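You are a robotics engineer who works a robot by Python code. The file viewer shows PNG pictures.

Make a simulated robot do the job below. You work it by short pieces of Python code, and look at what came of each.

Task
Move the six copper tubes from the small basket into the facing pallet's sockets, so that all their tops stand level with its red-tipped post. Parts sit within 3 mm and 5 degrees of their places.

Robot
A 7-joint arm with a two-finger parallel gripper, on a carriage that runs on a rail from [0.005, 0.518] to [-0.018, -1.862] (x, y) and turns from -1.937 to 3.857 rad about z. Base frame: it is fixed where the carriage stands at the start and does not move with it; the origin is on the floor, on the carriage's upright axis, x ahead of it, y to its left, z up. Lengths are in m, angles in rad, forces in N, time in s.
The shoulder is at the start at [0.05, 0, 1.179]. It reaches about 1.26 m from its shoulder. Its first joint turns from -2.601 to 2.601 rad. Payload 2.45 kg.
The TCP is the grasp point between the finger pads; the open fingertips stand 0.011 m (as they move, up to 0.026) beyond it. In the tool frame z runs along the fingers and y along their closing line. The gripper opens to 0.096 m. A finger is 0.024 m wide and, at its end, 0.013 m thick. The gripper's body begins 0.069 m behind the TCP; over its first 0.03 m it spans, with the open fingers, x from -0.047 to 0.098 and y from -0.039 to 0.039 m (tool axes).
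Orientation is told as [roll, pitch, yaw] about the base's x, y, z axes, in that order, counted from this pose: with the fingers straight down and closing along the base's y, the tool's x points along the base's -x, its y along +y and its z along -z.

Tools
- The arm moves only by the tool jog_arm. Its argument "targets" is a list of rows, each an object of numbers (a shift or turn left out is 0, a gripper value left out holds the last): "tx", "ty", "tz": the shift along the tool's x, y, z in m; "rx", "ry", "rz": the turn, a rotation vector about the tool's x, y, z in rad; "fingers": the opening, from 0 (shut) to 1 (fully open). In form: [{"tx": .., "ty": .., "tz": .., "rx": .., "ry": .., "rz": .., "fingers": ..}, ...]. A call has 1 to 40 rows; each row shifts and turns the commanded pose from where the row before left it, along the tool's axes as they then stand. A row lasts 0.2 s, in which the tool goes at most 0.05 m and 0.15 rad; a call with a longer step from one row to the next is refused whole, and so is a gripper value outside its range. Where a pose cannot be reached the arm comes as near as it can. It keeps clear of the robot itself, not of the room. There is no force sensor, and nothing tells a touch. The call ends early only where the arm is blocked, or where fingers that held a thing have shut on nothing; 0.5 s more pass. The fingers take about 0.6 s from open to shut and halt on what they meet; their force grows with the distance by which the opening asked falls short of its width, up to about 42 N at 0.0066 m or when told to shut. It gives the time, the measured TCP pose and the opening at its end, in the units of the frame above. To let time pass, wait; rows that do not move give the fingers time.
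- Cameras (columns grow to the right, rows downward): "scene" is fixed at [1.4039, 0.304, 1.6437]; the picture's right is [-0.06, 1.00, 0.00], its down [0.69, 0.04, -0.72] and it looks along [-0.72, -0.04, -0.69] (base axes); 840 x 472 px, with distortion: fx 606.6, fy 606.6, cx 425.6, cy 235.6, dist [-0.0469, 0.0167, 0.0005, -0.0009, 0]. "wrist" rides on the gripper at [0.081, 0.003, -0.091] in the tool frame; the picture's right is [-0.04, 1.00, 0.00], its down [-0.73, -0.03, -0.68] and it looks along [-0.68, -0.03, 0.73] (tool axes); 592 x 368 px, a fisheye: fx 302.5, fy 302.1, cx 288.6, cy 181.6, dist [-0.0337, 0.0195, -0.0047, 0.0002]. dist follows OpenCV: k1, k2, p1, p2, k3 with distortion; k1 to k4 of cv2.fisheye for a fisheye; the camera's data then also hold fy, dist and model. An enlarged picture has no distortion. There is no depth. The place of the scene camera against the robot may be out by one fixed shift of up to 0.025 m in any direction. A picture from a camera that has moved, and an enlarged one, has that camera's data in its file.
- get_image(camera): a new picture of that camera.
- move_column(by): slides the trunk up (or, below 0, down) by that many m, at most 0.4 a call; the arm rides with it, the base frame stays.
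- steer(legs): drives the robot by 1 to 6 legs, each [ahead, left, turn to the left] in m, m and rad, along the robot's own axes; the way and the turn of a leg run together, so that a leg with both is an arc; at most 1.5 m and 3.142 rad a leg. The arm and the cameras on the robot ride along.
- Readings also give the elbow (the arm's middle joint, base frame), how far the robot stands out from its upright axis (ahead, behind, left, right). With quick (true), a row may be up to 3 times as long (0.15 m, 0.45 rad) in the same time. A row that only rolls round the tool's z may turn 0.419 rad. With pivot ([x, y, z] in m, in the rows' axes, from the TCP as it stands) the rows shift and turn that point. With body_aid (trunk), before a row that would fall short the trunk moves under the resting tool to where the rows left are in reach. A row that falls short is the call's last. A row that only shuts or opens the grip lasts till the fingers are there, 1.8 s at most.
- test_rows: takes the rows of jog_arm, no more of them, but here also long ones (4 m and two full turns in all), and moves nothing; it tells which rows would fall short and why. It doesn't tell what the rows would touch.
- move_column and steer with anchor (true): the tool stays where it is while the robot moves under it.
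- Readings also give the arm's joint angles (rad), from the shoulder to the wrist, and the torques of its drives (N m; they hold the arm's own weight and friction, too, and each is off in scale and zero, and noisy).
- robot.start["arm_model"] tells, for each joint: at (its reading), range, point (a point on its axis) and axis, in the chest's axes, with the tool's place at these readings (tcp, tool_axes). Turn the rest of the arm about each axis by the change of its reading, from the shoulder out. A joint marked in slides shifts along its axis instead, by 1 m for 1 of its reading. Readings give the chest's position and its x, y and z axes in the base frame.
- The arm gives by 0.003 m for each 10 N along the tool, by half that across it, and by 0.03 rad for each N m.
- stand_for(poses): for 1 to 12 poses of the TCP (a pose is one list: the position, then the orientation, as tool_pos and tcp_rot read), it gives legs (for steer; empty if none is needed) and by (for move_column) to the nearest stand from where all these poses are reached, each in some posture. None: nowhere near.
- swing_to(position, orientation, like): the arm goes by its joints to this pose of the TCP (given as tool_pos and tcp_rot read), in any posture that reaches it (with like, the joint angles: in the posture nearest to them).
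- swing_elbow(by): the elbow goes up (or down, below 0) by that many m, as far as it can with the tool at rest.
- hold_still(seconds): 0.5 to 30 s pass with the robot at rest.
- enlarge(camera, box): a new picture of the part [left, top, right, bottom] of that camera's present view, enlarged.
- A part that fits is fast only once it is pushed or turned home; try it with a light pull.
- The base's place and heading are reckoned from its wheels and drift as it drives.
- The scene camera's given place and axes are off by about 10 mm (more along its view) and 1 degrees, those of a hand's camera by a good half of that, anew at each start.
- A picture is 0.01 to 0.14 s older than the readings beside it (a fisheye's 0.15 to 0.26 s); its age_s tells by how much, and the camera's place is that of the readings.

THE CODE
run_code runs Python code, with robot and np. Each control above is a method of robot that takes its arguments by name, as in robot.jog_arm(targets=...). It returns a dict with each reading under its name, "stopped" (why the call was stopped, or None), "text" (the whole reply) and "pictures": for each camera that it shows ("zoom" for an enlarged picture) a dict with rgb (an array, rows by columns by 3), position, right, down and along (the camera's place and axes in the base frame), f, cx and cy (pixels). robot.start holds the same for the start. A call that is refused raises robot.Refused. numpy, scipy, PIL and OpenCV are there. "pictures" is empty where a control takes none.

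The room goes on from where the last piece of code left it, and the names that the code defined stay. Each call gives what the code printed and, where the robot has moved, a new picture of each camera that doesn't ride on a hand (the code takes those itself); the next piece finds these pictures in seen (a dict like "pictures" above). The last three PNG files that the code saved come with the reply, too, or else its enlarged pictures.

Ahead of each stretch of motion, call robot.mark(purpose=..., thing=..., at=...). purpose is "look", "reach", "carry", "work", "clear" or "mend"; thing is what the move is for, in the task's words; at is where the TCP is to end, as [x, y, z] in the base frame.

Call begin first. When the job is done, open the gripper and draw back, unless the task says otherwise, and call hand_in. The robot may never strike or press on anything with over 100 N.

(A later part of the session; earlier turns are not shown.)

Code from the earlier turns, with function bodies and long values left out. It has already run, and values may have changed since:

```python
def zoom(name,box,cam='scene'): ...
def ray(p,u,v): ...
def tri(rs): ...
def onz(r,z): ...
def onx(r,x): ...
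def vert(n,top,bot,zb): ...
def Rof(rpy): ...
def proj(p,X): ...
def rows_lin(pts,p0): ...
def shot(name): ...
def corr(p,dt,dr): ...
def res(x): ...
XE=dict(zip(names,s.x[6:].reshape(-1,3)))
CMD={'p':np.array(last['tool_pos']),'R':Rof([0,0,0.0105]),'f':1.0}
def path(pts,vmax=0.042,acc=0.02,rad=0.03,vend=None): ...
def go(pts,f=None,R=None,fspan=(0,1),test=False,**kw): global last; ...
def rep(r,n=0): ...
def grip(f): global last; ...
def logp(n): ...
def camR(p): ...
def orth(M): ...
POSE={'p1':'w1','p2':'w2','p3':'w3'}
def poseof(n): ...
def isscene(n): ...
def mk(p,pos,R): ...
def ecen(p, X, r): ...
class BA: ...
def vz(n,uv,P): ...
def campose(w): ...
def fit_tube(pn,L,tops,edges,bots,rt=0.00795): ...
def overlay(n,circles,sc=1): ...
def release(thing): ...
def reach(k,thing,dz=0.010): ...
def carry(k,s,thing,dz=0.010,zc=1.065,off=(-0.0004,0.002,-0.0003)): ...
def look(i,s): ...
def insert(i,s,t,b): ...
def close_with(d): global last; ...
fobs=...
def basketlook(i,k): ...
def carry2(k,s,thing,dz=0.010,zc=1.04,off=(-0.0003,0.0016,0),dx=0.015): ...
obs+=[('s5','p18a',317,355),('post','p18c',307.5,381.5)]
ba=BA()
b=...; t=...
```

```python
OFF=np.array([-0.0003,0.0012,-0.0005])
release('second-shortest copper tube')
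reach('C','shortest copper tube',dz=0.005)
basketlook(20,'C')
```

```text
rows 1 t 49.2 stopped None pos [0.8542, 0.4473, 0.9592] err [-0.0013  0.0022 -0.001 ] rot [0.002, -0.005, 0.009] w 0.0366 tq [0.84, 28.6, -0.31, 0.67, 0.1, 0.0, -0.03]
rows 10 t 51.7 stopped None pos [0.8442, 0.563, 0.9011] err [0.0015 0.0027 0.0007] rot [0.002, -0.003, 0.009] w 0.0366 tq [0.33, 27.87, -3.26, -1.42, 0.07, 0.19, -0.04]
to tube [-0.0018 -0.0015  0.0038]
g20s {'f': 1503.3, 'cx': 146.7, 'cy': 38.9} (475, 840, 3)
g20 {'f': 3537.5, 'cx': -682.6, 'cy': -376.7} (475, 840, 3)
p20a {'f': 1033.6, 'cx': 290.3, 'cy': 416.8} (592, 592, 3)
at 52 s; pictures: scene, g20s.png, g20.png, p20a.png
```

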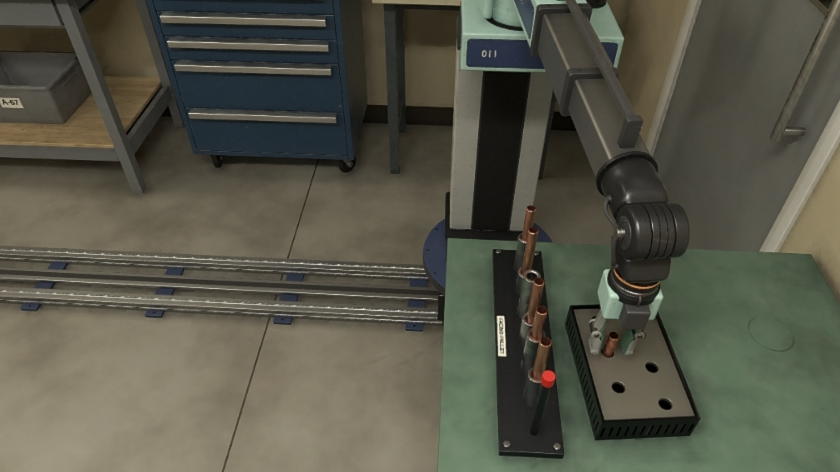

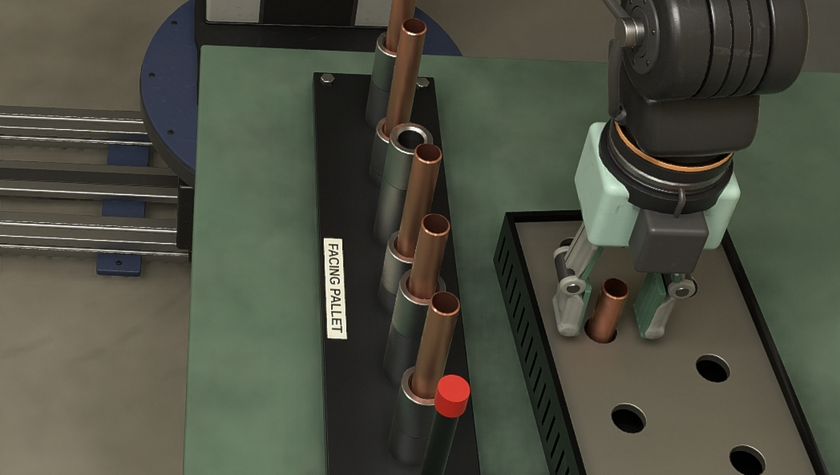

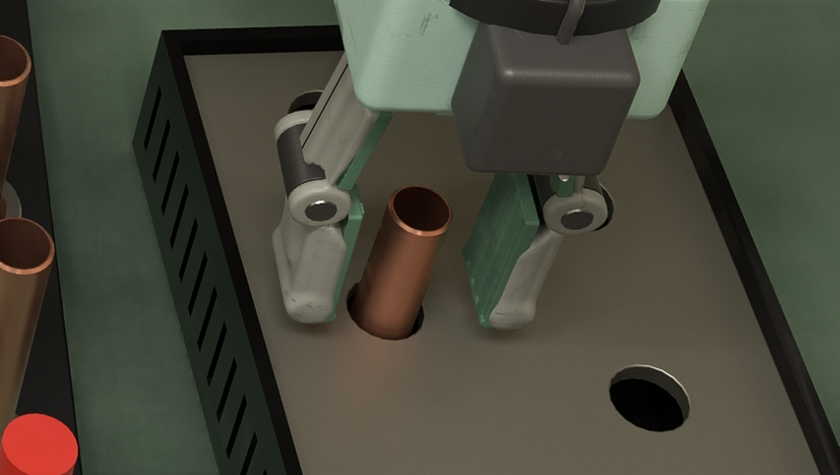

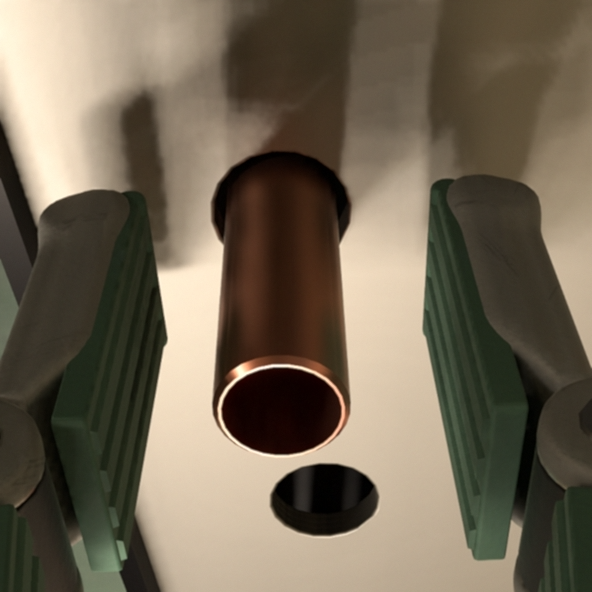

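```python
close_with([-0.0012,-0.0013,-0.001])
carry2('C','s3','shortest copper tube',dz=0.006,dx=0.014,zc=1.035,off=(-0.0003,0.0007,-0.0003))
look(21,'s3')
```

```text
rows 2 t 52.4 stopped None pos [0.8416, 0.5611, 0.8995] err [0.0001 0.0021 0.0001] rot [0.002, -0.003, 0.009] w 0.0164 tq [0.98, 28.11, -3.96, -2.19, 0.0, 0.07, -0.04]
rows 10 t 55.0 stopped None pos [0.7475, 0.4468, 1.0088] err [ 0.0003  0.0014 -0.0001] rot [0.004, 0.001, 0.007] w 0.0164 tq [0.89, 24.47, 2.2, 2.77, 0.07, 0.16, -0.09]
w21 cam-derived [0.7484 0.4482 1.0068] [0.0048 0.0035 0.0089]
g21 {'f': 3581.5, 'cx': -240.8, 'cy': 134.1} (475, 840, 3)
p21a {'f': 1504.1, 'cx': 316.3, 'cy': 877.4} (592, 592, 3)
p21c {'f': 1282.7, 'cx': 289.2, 'cy': 72.9} (592, 592, 3)
at 55 s; pictures: scene, g21.png, p21a.png, p21c.png
```

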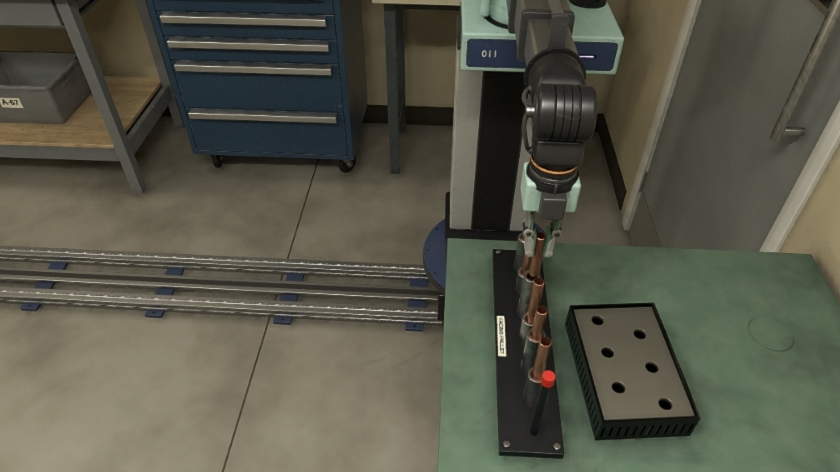

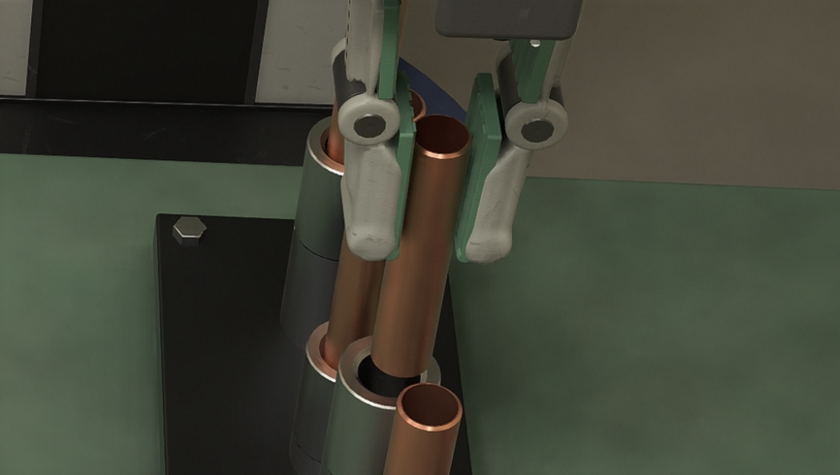

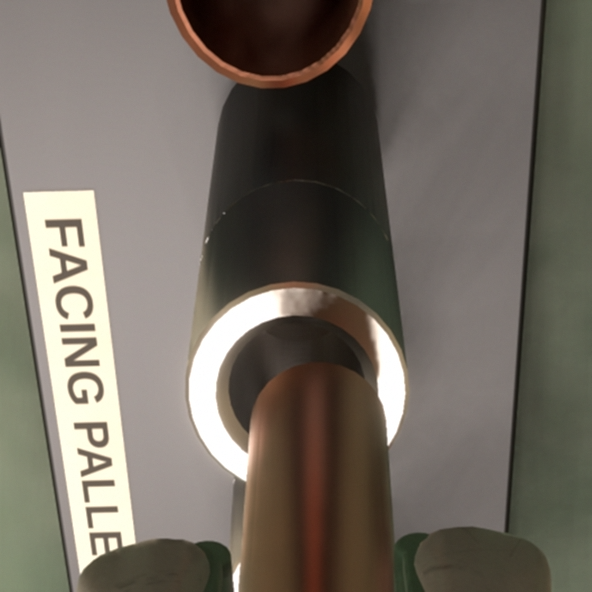

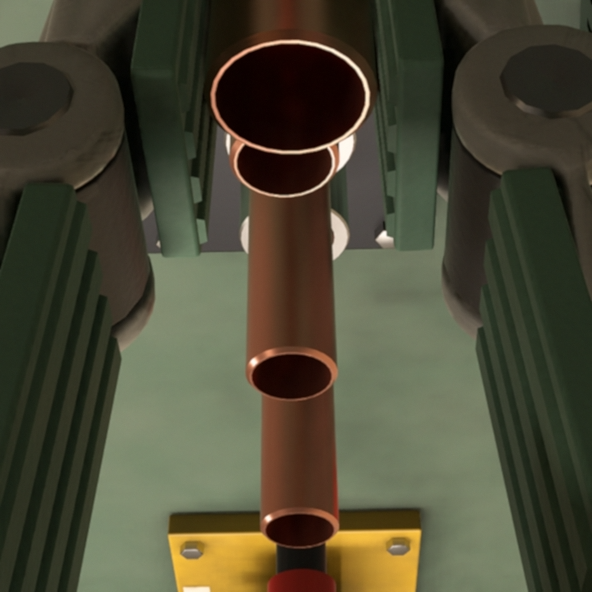

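```python
POSE['p21']='w21'
obs+=[('s3','p21a',297.5,387)]
fobs+=[('g21','pin',-1,-1,.016,369.5,126),('g21','pin',-1,1,.016,537,131.5)]
ba=BA();XE.update(ba.X);print(ba.sol.cost,ba.e[-1:])
t,a,b=fit_tube('p21',0.082,[('p21c',291,97),('g21',441,135.5)],[('p21a',247,470),('p21a',240,580),('p21a',387,440),('p21a',394,570),('g21',371,348),('g21',385,268),('g21',433,350),('g21',446,268)],[('p21a',316,363),('g21',402,377)])
print('offset',b-XE['s3'],XE['post'])
```

```text
114.61939557324091 [array([ 0.961 , -0.6034])]
tcp [0.7475 0.4475 1.0076] [0.005  0.003  0.0083] 
in hand [-0.0013 -0.0002 -0.0065  0.0049  0.0041 -0.0006] 
res [-0.4 -0.5  0.9  0.2  0.4 -0.8 -0.1  0.   0.1 -0.4 -0.3 -0.5  0.6 -0.7 -0.  -0.2 -0.2 -3.5 -0.2 -0.2] 
top [0.7488 0.4473 1.014 ] bottom [0.7481 0.448  0.9326] axis [-0.008   0.0091 -0.9999]
offset [0.001  0.0022 0.0068] [0.9623 0.4434 0.9723]
at 55 s; pictures: none, as the robot has not moved
```

```python
c=CMD['p'].copy();d=np.array([-0.0015,-0.0018,0])
go([c+d+[0,0,-0.003],c+d+[0,0,-0.0115]],R=Rof([0.0,-0.004,0.0105]),rad=0.001,acc=0.005,vmax=0.005)
shot('w22');logp('p22')
zoom('g22',[467,213,607,293]);zoom('p22a',[235,25,335,125],'wrist');zoom('p22c',[225,165,355,295],'wrist')
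```

```text
rows 4 t 56.3 stopped None pos [0.7457, 0.4461, 0.9967] err [ 0.      0.0025 -0.0007] rot [0.005, -0.007, 0.007] w 0.0164 tq [0.75, 24.63, -0.69, -0.13, 0.0, -0.43, -0.03]
g22 {'f': 3581.5, 'cx': -240.8, 'cy': 134.1} (475, 840, 3)
p22a {'f': 1504.1, 'cx': 316.3, 'cy': 877.4} (592, 592, 3)
p22c {'f': 1282.7, 'cx': 289.2, 'cy': 72.9} (592, 592, 3)
at 56 s; pictures: scene, g22.png, p22a.png, p22c.png
```

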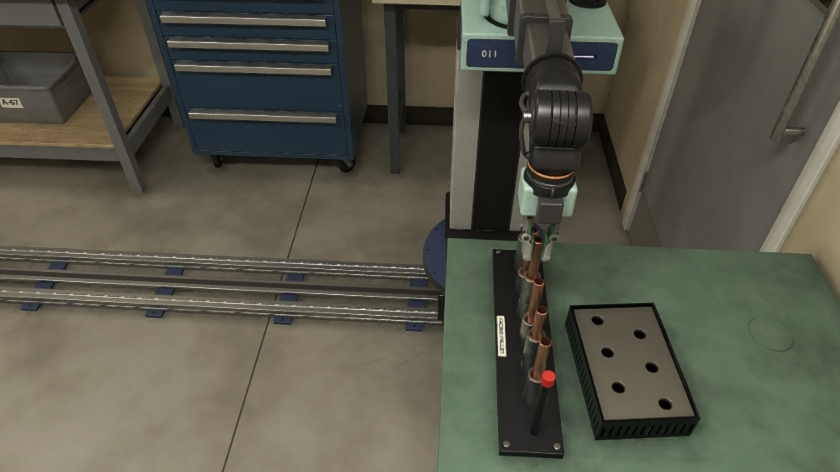

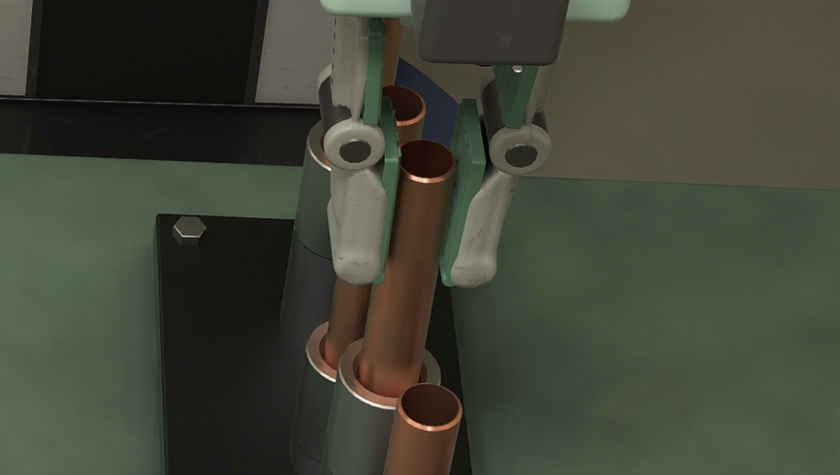

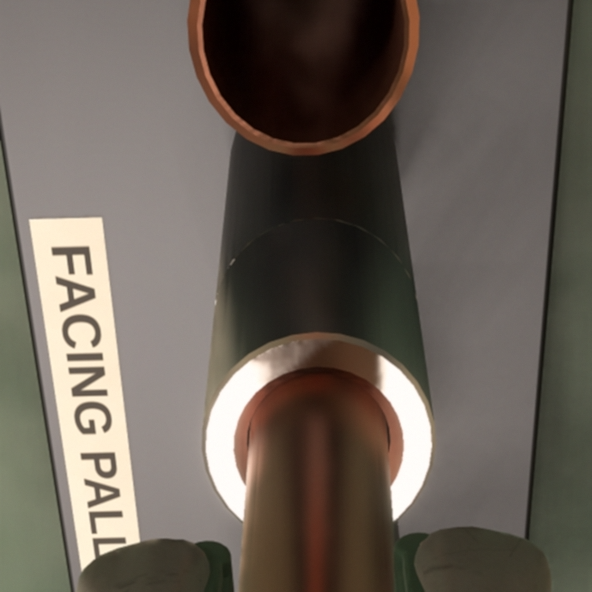

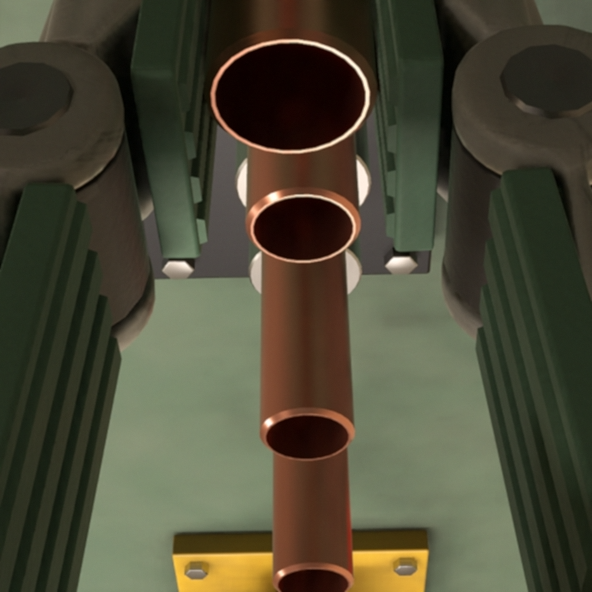

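```python
go([CMD['p']+[-0.0004,0,-0.0312]],acc=0.008,vmax=0.012)
shot('w23');logp('p23')
zoom('g23',[467,213,607,293]);zoom('p23c',[225,165,355,295],'wrist')
print('expected top px',ecen(ba.cam('g23'),np.r_[XE['s3'][:2],XE['post'][2]],0.007))
```

```text
rows 4 t 57.5 stopped None pos [0.7455, 0.4456, 0.9673] err [0.0002 0.002  0.0011] rot [0.007, -0.009, 0.007] w 0.0164 tq [1.16, 22.34, -3.63, -2.57, -0.31, -0.75, 0.01]
g23 {'f': 3581.5, 'cx': -240.8, 'cy': 134.1} (475, 840, 3)
p23c {'f': 1282.7, 'cx': 289.2, 'cy': 72.9} (592, 592, 3)
expected top px [412.2649 248.3827]
at 57 s; pictures: scene, w23.png, g23.png, p23c.png
```

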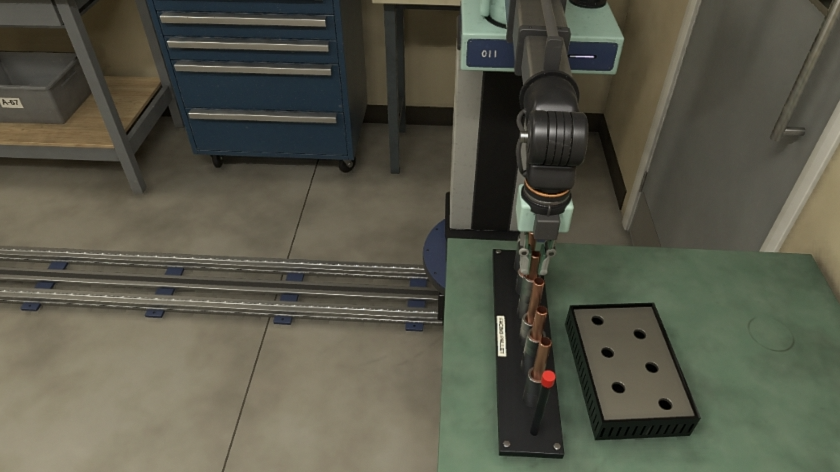

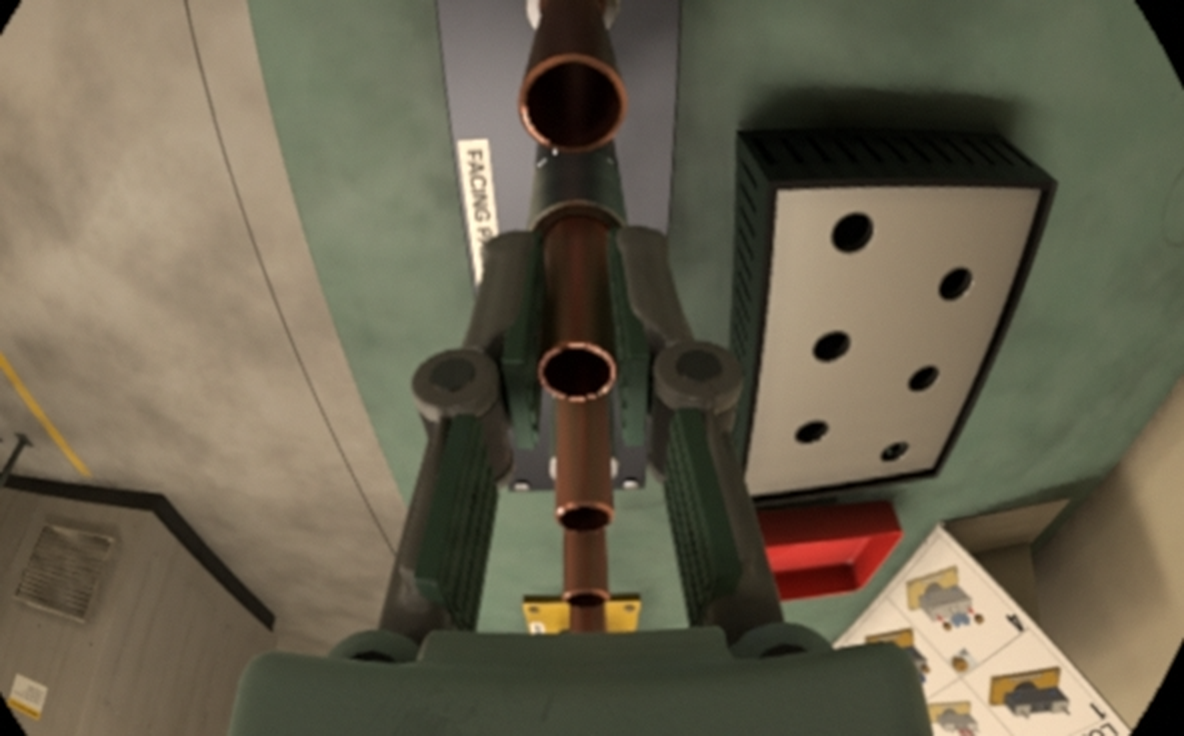

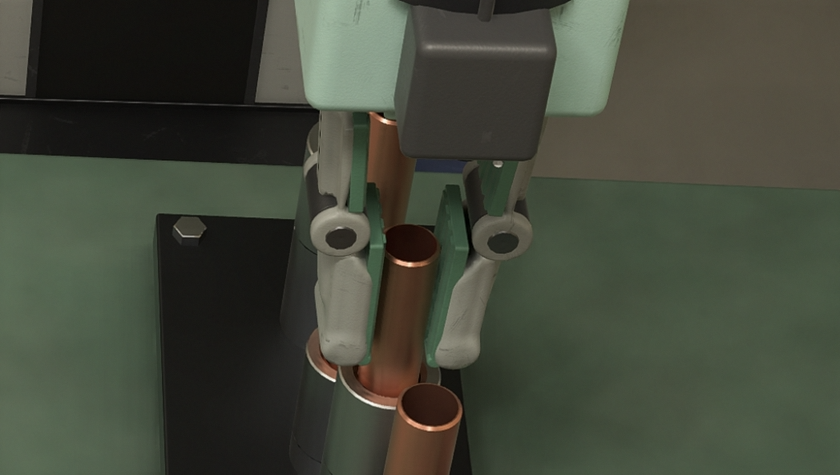

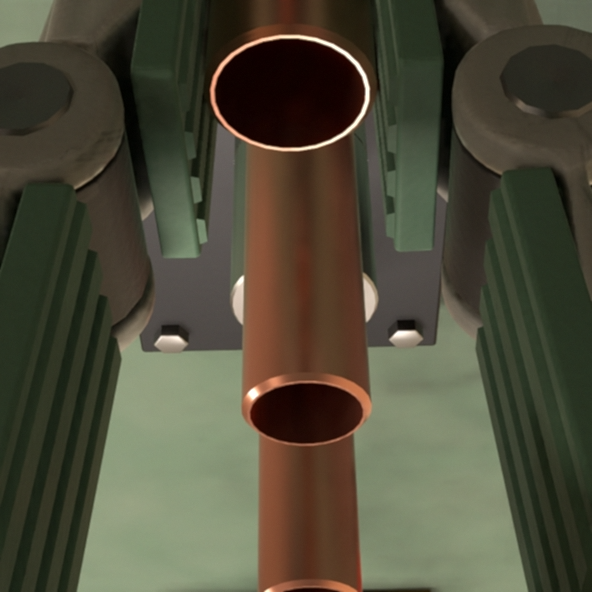

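```python
c=CMD['p'].copy();end=np.array([0.62,0.395,1.09])
robot.mark(purpose='clear',thing='shortest copper tube',at=end.tolist())
grip(0.38)
go([[c[0],c[1],1.06],end],f=1.0,rad=0.05,acc=0.017)
shot('w24');logp('p24')
zoom('g24a',[462,198,602,293]);zoom('g24b',[472,295,612,392])
```

```text
rows 1 t 58.2 stopped None pos [0.7434, 0.4436, 0.9652] err [-0.0019  0.     -0.001 ] rot [0.0, -0.005, 0.011] w 0.0363 tq [0.81, 23.96, -0.3, 0.5, 0.14, 0.0, -0.05]
rows 8 t 60.3 stopped None pos [0.6187, 0.396, 1.0908] err [-0.0013  0.001   0.0008] rot [0.002, -0.005, 0.011] w 0.0956 tq [0.81, 20.48, 8.26, 6.55, -0.03, 0.0, -0.08]
g24a {'f': 3017.0, 'cx': -111.5, 'cy': 187.7} (475, 840, 3)
g24b {'f': 2934.8, 'cx': -146.9, 'cy': -287.8} (475, 840, 3)
at 60 s; pictures: scene, w24.png, g24a.png, g24b.png
```

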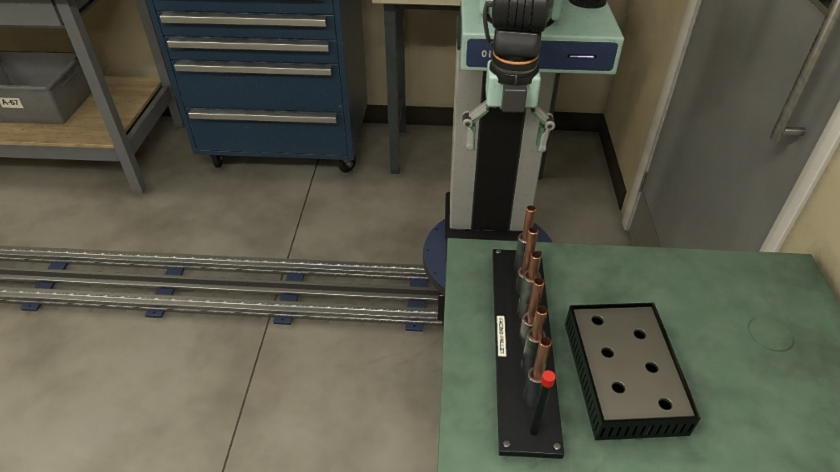

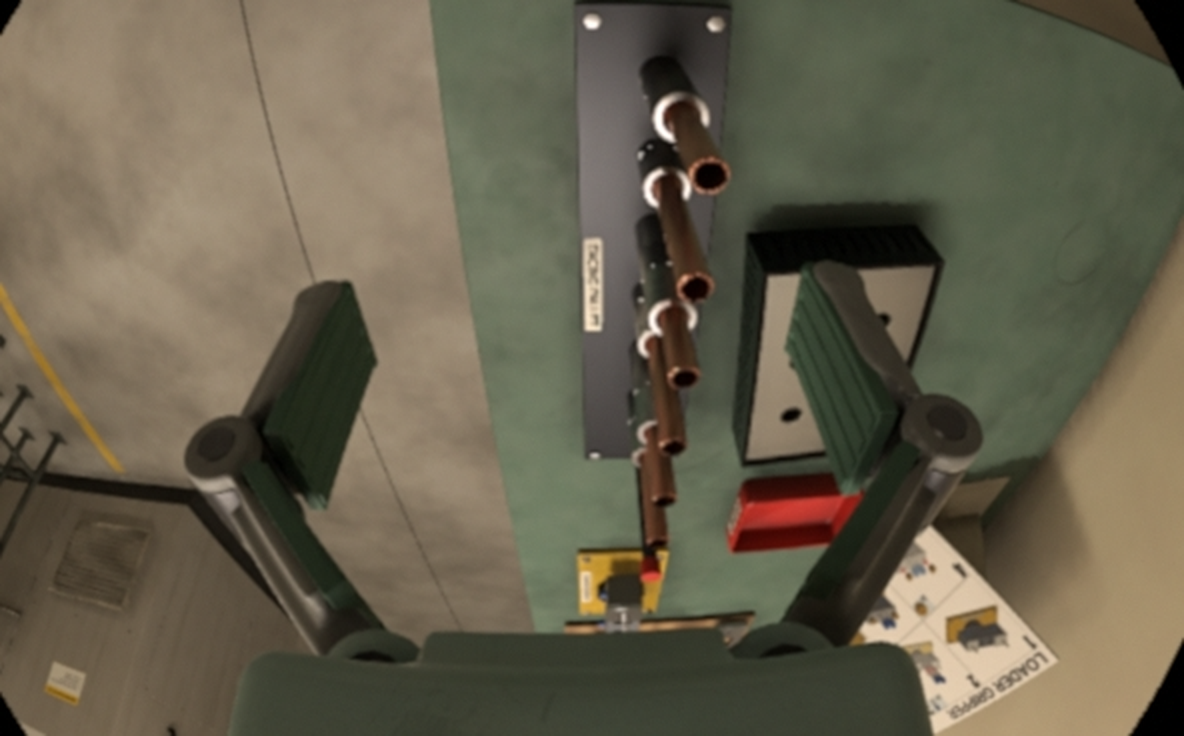

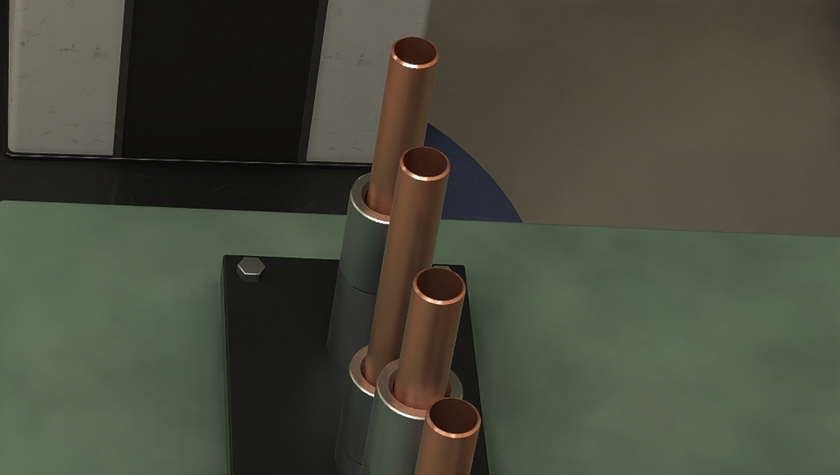

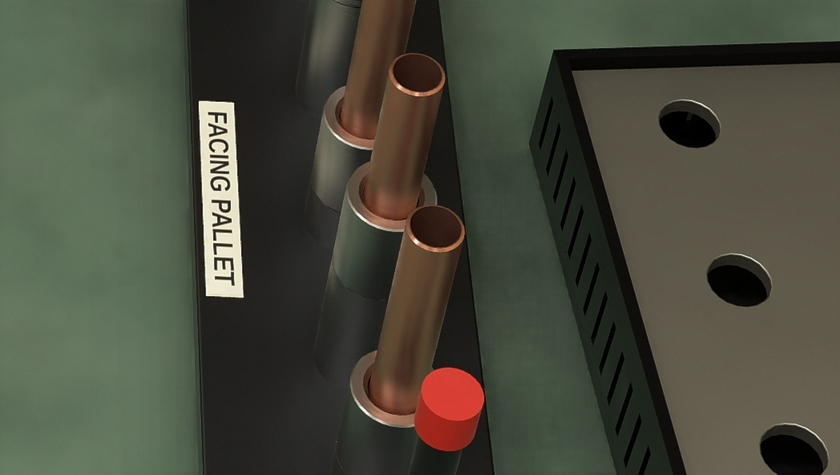

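```python
zoom('p24a',[280,70,410,200],'wrist');zoom('p24b',[275,200,375,300],'wrist');
```

```text
p24a {'f': 1230.3, 'cx': 36.6, 'cy': 511.6} (592, 592, 3)
p24b {'f': 1608.1, 'cx': 82.8, 'cy': -98.6} (592, 592, 3)
at 60 s; pictures: p24a.png, p24b.png
```

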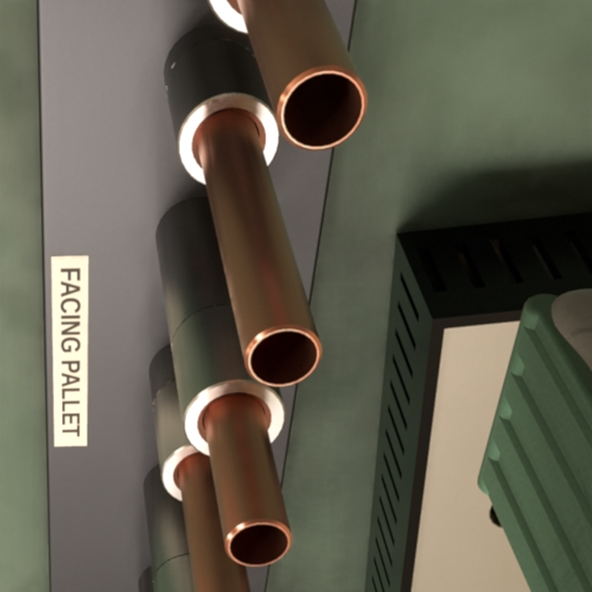

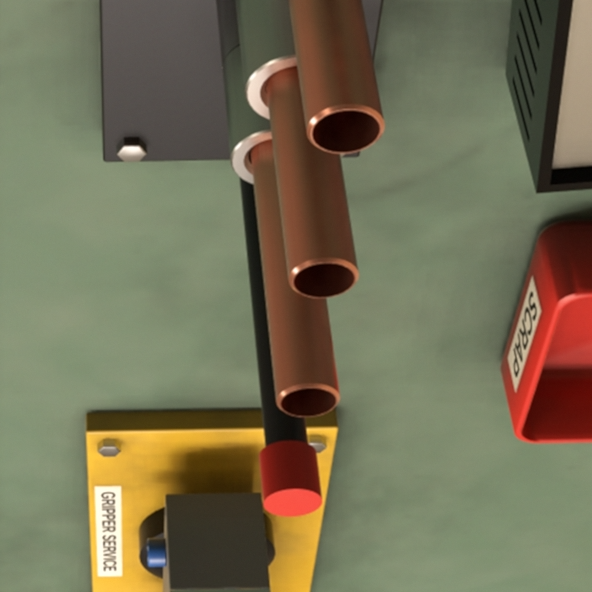

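```python
POSE['p24']='w24'
obs+=[('s2','p24a',228.5,141.5),('bL','p24b',131.5,153),('post','p24b',292.5,501.5)]
ba=BA();XE.update(ba.X)
M={'s1':(('p24a',322.5,109.5),('g24a',415,51.5)),'s2':(('p24a',283,357),('g24a',425,162.5)),'s3':(('p24a',258,544),('g24a',440,284.5)),'s4':(('p24b',346,131.5),('g24a',453.5,416.5)),'s5':(('p24b',324,280),('g24b',417.5,74)),'s6':(('p24b',308.5,402),('g24b',435.5,227.5)),'post':(('p24b',292.5,501.5),('g24b',452.5,394))}
T={k:tri([ray(ba.cam(n),u,v) for n,u,v in m])[0] for k,m in M.items()}
for k,P in T.items():print(k,P,'dz mm %.1f'%((P[2]-T['post'][2])*1e3),'off axis mm',np.round((P-XE[k])[:2]*1e3,1))
```

```text
s1 [0.6379 0.4476 0.9711] dz mm -1.3 off axis mm [-0.8  0.4]
s2 [0.6922 0.4462 0.9714] dz mm -1.0 off axis mm [-0.2 -0.2]
s3 [0.7471 0.4461 0.9718] dz mm -0.6 off axis mm [-0.   0.2]
s4 [0.8014 0.4454 0.972 ] dz mm -0.4 off axis mm [ 0.3 -0. ]
s5 [0.8553 0.4447 0.9722] dz mm -0.2 off axis mm [ 0.  -0.2]
s6 [0.9094 0.4445 0.9724] dz mm -0.0 off axis mm [-0.1  0.4]
post [0.9625 0.4436 0.9724] dz mm 0.0 off axis mm [0.1 0.1]
at 60 s; pictures: none, as the robot has not moved
```

Request:
hand_in()

```text
Handed in.
```

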